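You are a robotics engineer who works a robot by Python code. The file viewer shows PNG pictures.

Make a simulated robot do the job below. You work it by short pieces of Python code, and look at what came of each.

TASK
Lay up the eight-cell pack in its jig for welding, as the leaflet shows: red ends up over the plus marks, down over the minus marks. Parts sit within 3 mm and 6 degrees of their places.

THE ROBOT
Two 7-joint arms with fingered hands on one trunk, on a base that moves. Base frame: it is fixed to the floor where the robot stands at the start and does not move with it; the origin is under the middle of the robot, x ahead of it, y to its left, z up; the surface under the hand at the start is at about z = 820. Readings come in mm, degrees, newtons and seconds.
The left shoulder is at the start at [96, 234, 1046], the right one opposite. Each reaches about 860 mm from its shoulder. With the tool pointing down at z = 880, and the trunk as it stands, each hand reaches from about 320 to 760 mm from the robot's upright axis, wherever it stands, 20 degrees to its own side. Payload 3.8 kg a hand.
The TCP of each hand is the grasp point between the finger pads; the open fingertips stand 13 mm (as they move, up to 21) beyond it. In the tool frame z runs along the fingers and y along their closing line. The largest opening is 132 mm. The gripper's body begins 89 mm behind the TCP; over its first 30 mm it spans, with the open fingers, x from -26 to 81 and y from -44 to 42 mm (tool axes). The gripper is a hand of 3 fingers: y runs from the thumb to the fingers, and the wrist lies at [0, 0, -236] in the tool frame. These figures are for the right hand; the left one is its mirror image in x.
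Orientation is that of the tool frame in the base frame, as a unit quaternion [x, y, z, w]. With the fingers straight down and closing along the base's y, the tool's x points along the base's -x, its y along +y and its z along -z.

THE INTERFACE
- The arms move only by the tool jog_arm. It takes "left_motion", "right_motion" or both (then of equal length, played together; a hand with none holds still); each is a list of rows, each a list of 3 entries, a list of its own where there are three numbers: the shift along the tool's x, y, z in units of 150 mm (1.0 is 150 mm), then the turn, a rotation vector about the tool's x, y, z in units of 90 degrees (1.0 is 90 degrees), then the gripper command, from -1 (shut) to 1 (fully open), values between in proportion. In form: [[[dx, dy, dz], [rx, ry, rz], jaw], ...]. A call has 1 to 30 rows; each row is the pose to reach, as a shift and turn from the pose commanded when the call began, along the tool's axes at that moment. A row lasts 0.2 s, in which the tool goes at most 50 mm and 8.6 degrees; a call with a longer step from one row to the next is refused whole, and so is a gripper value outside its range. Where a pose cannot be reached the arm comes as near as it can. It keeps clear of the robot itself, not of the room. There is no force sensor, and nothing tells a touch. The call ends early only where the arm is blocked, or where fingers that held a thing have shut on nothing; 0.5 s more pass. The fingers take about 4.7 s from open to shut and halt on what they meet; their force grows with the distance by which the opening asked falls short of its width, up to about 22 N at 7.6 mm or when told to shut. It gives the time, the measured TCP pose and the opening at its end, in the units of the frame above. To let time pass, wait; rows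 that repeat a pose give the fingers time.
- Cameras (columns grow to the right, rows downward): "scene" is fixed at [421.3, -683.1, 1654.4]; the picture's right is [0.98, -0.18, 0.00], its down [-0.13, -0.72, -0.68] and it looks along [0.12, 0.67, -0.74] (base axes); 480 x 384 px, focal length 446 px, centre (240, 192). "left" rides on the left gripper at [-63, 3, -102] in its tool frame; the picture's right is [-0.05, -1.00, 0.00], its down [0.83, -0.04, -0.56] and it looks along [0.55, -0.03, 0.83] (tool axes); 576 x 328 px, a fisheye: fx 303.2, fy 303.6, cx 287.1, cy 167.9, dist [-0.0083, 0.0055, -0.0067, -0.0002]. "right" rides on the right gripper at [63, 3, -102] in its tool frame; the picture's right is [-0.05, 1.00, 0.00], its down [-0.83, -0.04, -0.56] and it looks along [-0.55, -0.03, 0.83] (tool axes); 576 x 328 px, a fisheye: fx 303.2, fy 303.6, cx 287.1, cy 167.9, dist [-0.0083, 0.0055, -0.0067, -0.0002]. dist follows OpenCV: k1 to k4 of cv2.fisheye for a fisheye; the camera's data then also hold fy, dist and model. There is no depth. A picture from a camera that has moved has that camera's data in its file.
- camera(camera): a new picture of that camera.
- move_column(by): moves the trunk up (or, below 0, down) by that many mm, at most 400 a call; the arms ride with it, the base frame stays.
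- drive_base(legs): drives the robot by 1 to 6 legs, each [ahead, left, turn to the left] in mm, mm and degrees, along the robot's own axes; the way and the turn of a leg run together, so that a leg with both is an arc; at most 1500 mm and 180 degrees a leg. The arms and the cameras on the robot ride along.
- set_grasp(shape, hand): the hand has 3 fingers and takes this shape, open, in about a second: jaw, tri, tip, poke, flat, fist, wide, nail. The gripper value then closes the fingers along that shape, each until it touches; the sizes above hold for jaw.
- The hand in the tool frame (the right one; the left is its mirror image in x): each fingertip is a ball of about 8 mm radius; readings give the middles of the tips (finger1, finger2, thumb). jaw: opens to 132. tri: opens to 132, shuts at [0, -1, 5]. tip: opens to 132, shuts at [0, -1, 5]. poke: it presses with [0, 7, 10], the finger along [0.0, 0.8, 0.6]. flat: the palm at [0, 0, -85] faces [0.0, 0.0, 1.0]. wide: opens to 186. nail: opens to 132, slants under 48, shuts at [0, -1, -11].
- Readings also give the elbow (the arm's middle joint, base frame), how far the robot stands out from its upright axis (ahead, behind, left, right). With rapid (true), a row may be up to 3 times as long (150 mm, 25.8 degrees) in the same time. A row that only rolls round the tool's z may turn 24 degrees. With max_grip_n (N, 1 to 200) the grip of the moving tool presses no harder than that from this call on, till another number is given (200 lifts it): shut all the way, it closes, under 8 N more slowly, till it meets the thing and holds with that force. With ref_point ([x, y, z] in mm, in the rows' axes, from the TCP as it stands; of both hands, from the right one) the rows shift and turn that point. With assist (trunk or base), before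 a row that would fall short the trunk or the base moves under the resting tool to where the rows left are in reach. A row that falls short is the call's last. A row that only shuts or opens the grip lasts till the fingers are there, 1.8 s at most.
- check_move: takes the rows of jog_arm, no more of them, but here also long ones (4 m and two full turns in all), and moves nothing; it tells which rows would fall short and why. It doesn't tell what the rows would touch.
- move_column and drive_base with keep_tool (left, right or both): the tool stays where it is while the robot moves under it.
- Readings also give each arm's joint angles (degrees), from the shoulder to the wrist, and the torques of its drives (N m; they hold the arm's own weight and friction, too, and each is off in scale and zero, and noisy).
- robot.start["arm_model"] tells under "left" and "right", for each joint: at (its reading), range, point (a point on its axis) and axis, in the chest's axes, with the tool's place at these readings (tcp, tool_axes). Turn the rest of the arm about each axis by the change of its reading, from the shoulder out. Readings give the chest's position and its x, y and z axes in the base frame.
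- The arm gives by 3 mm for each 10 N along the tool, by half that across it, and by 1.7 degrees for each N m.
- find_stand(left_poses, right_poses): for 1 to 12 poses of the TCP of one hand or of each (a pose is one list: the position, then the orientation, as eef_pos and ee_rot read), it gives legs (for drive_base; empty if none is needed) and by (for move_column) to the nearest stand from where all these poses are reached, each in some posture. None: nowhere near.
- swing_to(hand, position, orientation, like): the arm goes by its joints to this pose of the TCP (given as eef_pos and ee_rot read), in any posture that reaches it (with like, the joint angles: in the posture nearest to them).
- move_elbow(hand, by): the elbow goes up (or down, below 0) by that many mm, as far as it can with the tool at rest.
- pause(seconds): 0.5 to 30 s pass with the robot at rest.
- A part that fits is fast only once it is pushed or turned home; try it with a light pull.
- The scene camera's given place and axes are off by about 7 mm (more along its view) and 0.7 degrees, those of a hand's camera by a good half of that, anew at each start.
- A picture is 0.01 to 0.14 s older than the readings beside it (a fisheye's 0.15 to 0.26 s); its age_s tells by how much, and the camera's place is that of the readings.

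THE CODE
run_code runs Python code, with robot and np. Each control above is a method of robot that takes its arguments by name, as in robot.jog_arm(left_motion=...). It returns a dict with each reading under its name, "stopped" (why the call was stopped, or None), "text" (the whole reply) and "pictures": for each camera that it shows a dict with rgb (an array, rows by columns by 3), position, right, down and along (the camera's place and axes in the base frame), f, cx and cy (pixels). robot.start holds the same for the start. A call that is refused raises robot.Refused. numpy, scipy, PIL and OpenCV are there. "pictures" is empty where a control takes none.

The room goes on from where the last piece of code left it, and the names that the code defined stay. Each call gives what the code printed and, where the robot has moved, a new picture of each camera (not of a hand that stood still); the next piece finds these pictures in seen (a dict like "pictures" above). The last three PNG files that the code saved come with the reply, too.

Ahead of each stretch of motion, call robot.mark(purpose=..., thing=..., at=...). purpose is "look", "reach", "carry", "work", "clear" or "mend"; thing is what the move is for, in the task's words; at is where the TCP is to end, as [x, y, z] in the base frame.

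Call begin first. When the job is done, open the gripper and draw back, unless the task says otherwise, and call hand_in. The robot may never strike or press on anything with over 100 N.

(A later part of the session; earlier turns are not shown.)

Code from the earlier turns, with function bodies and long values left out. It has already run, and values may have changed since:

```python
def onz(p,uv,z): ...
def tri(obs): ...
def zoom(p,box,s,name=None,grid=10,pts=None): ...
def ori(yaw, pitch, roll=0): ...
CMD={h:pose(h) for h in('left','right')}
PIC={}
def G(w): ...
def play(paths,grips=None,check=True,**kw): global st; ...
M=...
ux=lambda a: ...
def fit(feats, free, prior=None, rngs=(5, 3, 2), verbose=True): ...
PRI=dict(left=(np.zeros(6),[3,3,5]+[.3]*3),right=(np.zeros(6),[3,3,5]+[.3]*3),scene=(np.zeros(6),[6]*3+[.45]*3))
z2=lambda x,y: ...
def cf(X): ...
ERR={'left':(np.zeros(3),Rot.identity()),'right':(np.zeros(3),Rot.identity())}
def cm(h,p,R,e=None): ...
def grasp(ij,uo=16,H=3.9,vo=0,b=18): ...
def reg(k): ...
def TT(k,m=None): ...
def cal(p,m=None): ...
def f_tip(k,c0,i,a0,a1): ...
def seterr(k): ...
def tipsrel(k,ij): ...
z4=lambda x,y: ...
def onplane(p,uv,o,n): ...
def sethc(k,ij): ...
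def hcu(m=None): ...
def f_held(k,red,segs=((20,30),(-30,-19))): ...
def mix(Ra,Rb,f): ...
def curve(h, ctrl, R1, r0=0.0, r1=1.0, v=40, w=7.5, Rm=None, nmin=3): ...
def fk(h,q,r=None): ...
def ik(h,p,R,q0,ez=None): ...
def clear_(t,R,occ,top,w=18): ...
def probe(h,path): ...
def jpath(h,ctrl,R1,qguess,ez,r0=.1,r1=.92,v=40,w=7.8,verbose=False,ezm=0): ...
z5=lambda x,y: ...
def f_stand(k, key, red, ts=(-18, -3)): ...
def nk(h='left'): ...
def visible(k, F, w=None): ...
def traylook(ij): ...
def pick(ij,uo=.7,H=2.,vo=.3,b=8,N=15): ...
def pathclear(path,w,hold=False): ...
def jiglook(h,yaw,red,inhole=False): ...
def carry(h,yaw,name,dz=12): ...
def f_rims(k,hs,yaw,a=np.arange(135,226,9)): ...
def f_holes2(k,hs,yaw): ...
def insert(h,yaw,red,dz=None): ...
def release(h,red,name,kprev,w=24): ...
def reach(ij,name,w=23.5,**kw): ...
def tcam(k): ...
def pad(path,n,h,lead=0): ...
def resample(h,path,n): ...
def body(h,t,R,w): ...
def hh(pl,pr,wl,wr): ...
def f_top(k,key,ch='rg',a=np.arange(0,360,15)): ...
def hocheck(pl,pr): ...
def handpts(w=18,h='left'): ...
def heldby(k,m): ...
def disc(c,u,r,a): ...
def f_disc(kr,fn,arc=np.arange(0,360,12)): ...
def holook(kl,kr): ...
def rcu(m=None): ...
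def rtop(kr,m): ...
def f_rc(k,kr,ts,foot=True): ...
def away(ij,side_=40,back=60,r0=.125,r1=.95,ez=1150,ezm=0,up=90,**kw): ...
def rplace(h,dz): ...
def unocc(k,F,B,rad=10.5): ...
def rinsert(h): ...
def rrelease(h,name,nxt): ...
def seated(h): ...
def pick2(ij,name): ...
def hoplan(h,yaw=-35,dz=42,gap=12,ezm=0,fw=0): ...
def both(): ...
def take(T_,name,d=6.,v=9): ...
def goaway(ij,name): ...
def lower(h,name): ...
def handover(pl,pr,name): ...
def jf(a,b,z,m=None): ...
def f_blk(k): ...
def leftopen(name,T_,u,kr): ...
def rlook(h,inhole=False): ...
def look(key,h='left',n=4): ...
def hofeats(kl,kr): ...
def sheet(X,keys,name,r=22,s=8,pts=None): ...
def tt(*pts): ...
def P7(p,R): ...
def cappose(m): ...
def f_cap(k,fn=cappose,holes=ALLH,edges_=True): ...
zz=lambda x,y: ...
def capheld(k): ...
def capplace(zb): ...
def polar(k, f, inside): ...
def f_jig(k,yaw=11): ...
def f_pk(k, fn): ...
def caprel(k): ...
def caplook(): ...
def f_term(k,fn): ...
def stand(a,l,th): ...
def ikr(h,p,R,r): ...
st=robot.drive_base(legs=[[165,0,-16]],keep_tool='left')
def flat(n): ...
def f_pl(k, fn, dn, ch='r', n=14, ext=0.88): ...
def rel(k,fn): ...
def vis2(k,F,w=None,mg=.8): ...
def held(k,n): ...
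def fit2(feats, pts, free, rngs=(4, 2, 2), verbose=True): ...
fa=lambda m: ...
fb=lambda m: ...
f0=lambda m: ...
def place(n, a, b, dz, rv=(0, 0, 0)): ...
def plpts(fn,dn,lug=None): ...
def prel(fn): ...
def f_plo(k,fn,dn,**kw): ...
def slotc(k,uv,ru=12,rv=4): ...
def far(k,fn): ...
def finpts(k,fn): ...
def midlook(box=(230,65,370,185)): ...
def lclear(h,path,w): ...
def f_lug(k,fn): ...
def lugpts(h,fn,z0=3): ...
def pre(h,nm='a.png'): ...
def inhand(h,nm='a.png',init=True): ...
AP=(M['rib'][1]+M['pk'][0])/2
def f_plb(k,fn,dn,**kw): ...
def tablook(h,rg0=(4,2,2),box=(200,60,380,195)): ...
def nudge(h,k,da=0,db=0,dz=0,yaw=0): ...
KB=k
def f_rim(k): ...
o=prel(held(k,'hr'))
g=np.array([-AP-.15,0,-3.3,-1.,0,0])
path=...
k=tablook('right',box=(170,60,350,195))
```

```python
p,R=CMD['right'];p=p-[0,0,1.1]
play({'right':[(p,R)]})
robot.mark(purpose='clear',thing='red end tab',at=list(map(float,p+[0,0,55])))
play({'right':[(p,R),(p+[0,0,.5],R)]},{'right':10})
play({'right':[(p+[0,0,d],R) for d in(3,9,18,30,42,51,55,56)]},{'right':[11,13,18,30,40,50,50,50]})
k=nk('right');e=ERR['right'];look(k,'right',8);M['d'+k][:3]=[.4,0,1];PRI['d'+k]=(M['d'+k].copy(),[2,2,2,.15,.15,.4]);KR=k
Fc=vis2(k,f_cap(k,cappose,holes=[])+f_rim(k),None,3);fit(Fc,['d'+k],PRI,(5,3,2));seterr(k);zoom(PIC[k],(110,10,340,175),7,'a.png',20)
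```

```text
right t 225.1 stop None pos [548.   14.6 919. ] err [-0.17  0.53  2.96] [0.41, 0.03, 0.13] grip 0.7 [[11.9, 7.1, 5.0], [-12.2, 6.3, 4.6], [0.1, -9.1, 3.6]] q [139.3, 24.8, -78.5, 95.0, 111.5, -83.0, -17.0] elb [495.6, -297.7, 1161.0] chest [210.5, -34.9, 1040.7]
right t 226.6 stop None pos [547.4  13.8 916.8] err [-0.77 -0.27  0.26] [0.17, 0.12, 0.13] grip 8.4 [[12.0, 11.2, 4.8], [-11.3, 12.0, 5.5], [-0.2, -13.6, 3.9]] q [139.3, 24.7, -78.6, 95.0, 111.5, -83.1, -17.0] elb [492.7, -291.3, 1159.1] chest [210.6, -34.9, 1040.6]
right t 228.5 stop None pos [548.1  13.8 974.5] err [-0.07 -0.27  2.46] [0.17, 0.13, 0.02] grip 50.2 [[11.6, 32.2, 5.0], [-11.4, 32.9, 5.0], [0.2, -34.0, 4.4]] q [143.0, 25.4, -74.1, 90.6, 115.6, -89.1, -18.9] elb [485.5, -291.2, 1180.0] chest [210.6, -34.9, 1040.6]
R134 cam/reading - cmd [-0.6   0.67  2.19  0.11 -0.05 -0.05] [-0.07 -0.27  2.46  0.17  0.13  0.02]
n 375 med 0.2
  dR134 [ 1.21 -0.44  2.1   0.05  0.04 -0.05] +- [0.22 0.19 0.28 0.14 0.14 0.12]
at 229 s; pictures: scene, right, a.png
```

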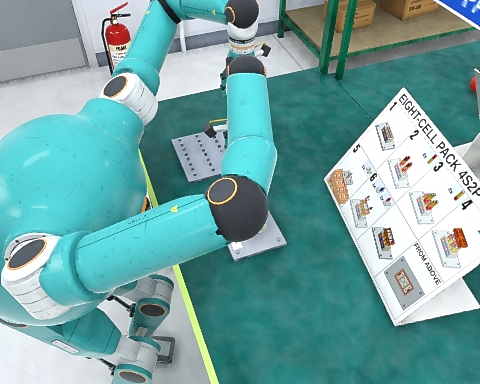

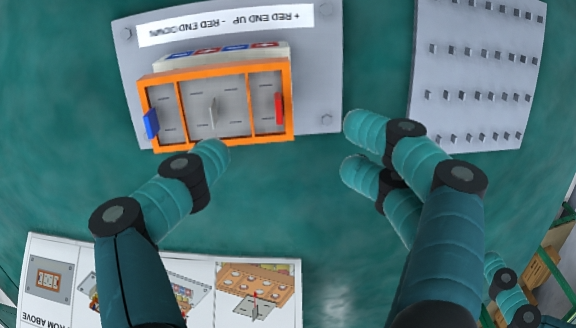

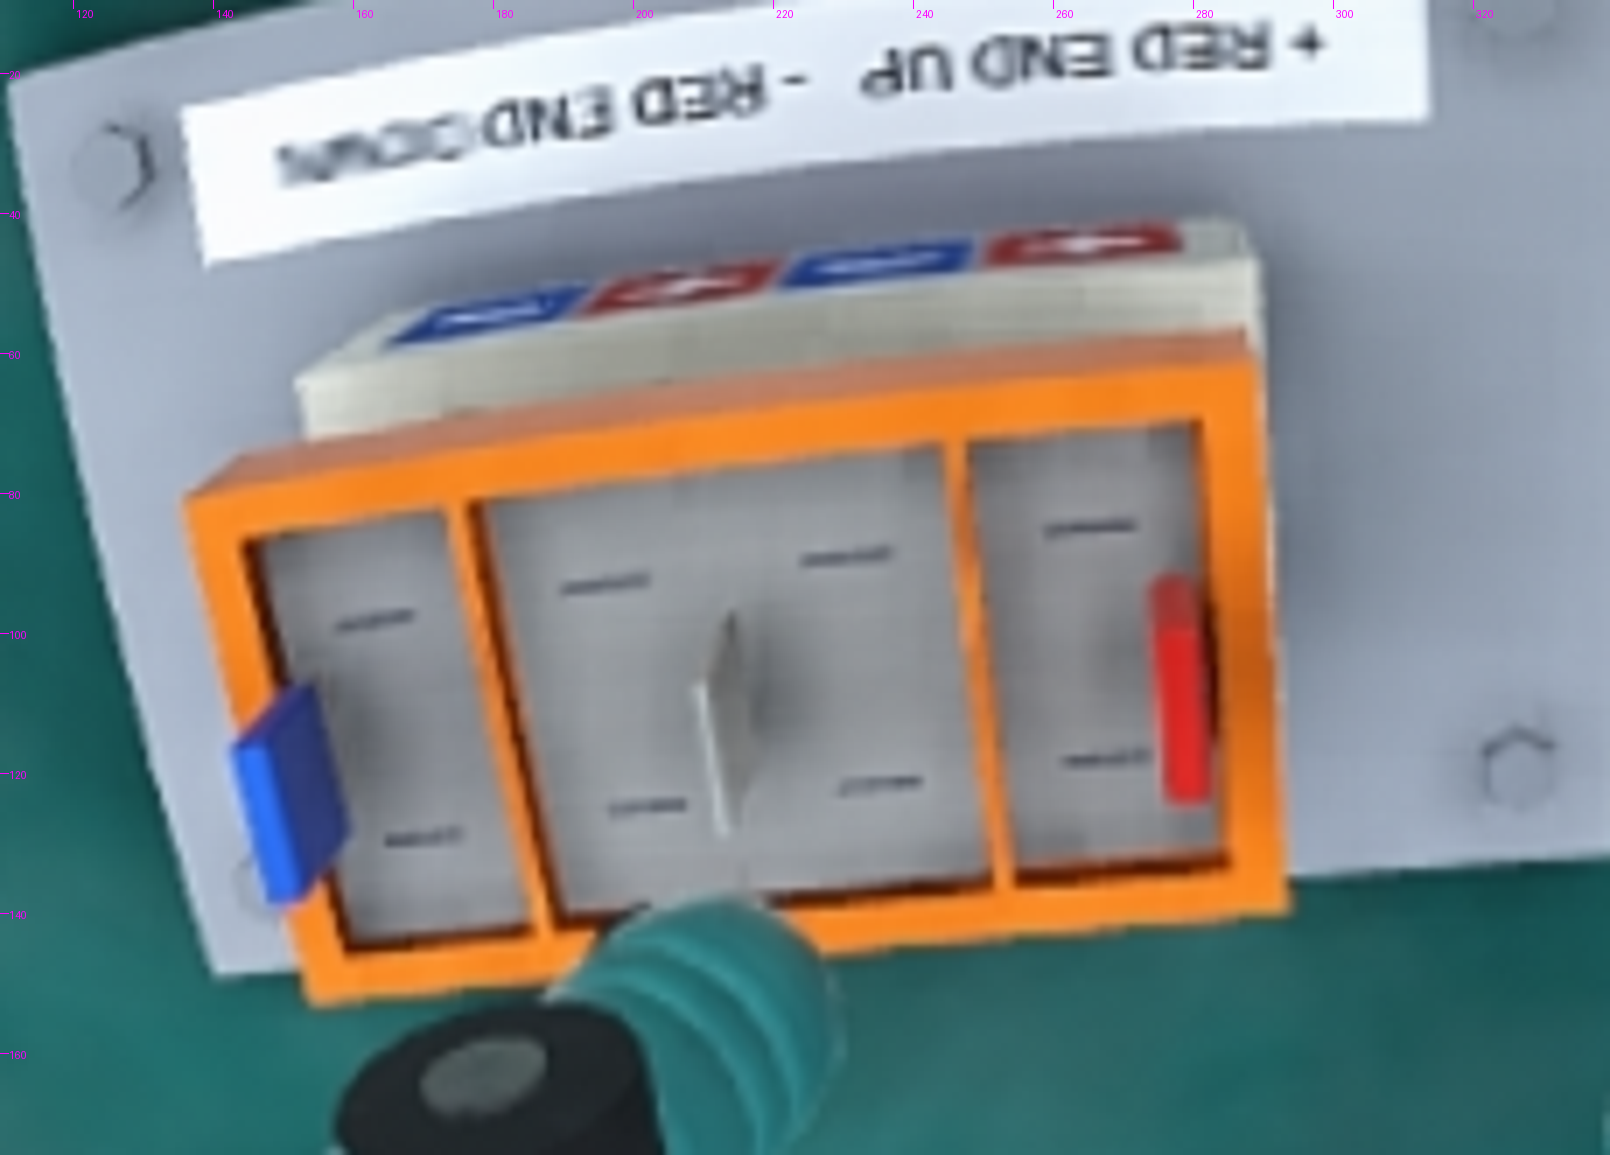

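```python
robot.mark(purpose='clear',thing='eight-cell pack',at=[600,-215,990])
play({'right':curve('right',[[550,0,995],[600,-215,990]],ori(5,0),v=38)},{'right':100})
k=nk('right');look(k,'right',8);KF=k;look('S7','scene',6)
c=cal(PIC[KR]);y=M['cap'][3]+90
for n,uvs,a0 in[('blue',[(163,98),(170,129)],AP),('mid',[(196,93),(230.5,89),(202,124.8),(235.3,121.5)],0),('red',[(265.3,84.7),(267.7,117.8)],-AP)]:
    X=onz(c,np.array(uvs,float),M['cap'][2]-4)-M['cap'][:3];ab=np.c_[X@ux(y-90),X@ux(y)];h_=len(ab)//2;d=ab[h_:].mean(0)-ab[:h_].mean(0)
    print(n,'off a,b',ab.mean(0)-[a0,0],'yaw',round(np.degrees(np.arctan2(d[0],d[1])),1),'slot pitch',round(np.linalg.norm(d),1))
cl=cal(PIC[KB])
for n,a,b in[('blue far',(285.7,80.8),(170,129)),('blue near',(279.8,116.7),(163,98)),('mid',(245.7,75.6),(202,124.8)),('mid',(207.8,70.6),(235.3,121.5))]:
    X,e=tri([(cl,np.array(a)),(c,np.array(b))]);print(n,'below rim',round(M['cap'][2]-X[2],1),e)
sheet(np.array([557,-25,885.]),[KF,'S7'],'a.png',50,8);zoom(PIC['S7'],(0,0,480,384),2.5,'b.png',0);zoom(PIC['S0'],(0,0,480,384),2.5,'c.png',0)
```

```text
right t 230.5 stop None pos [ 600.6 -216.1  989. ] err [ 0.6 -1.1 -1. ] [0.45, 0.25, 0.27] grip 98.4 [[12.2, 58.5, 4.6], [-12.2, 58.0, 4.6], [0.0, -59.0, 4.3]] q [137.2, 56.2, -76.4, 99.1, 113.8, -97.1, -35.9] elb [427.0, -456.9, 1176.6] chest [211.0, -35.2, 1039.2]
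R135 cam/reading - cmd [-0.29 -1.63  0.18  0.42  0.12  0.29] [ 0.6  -1.1  -1.    0.45  0.25  0.27]
blue off a,b [0.26 0.39] yaw 0.3 slot pitch 22.6
mid off a,b [-0.35  0.12] yaw -0.4 slot pitch 22.5
red off a,b [ 0.35 -0.43] yaw 0.9 slot pitch 22.7
blue far below rim 3.7 [array([ 0., -0.]), array([-0., -0.])]
blue near below rim 3.8 [array([ 0., -0.]), array([-0., -0.])]
mid below rim 3.8 [array([-0.1, -0.1]), array([-0.2, -0.1])]
mid below rim 4.0 [array([-0.2, -0.1]), array([-0.2, -0.1])]
at 231 s; pictures: scene, right, a.png, b.png, c.png
```

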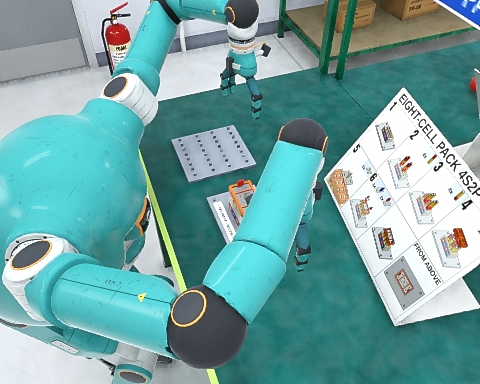

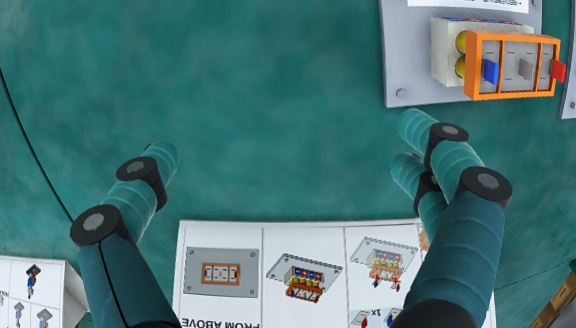

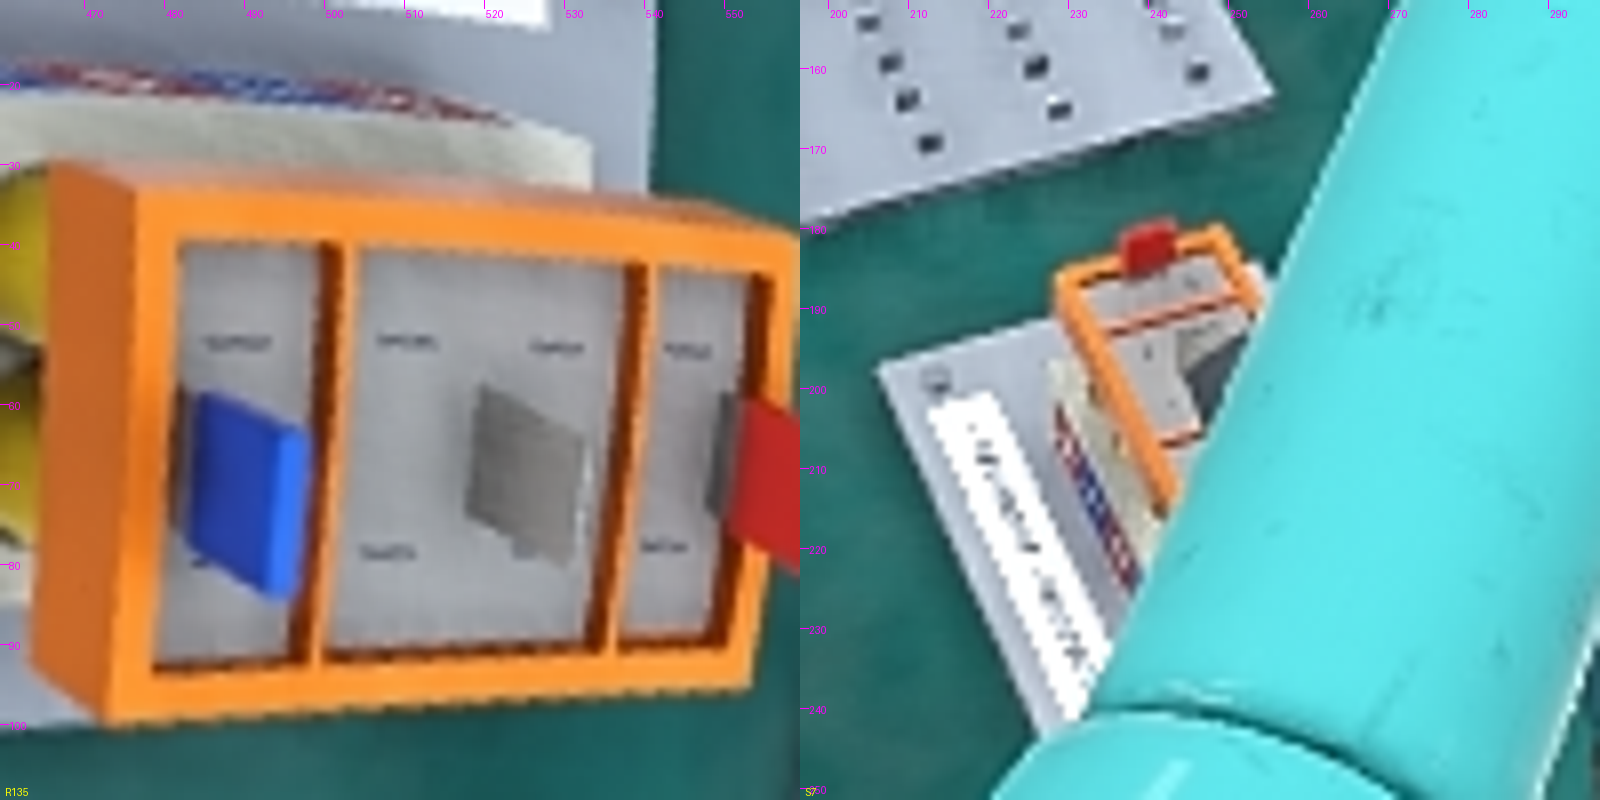

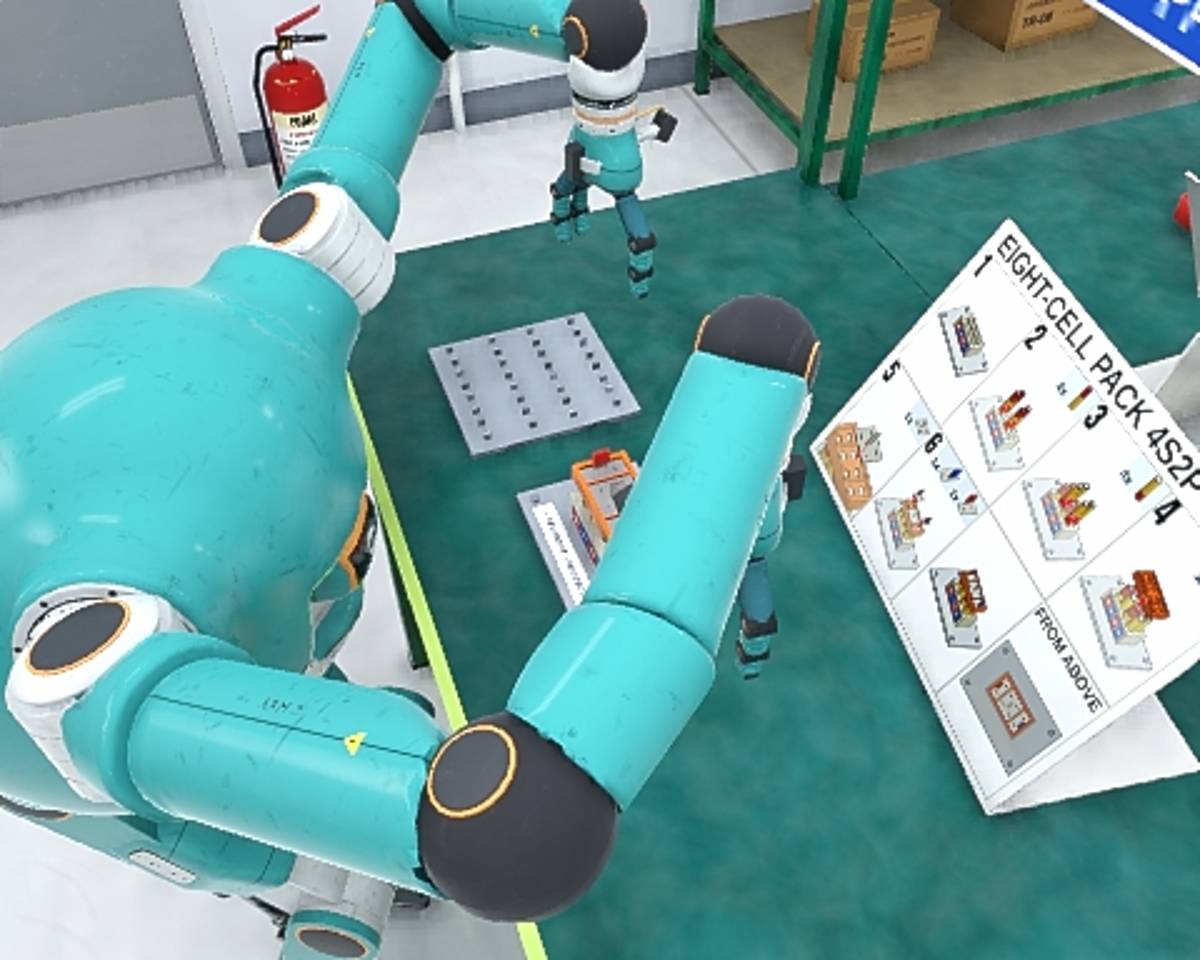

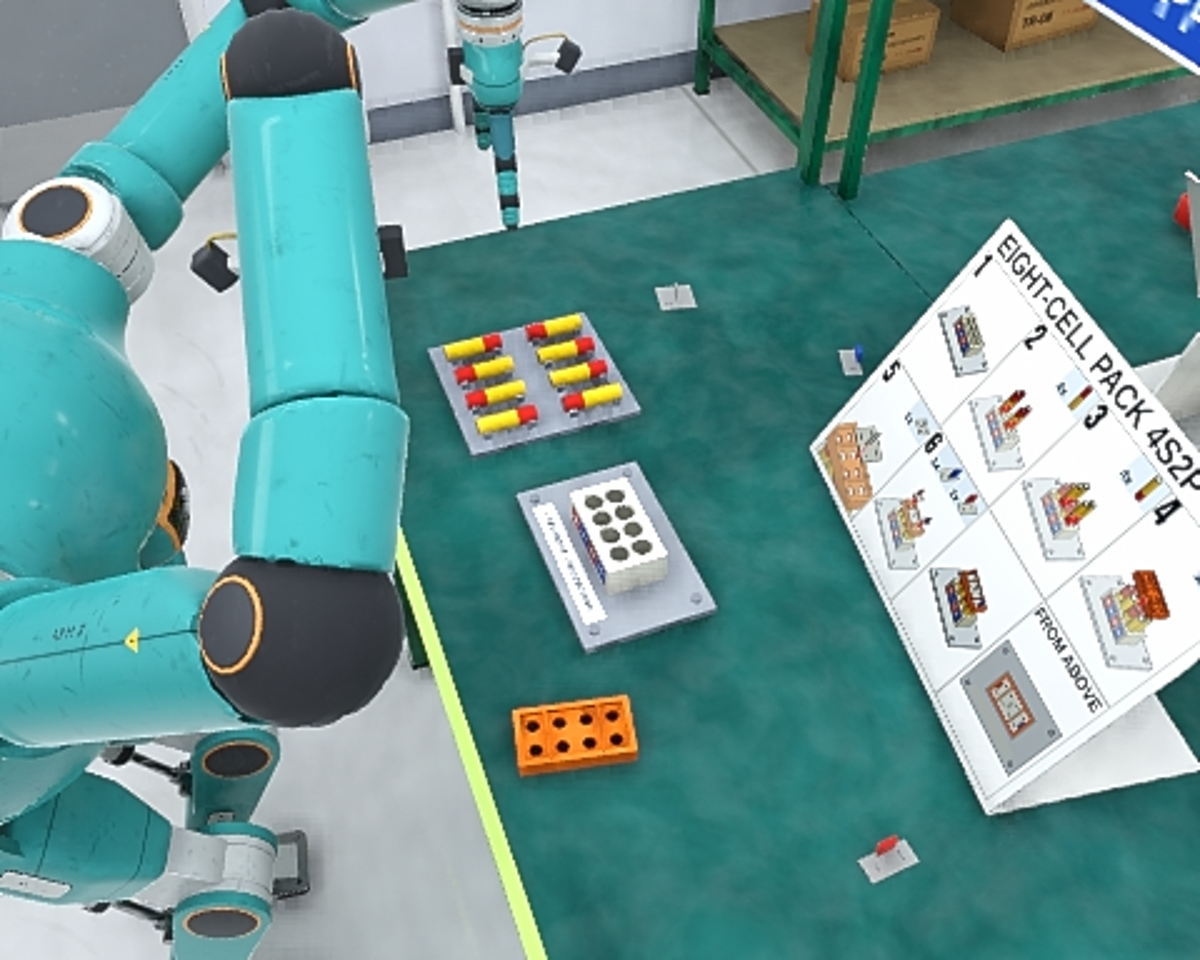

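Request:
hand_in()

```text
Handed in.
```

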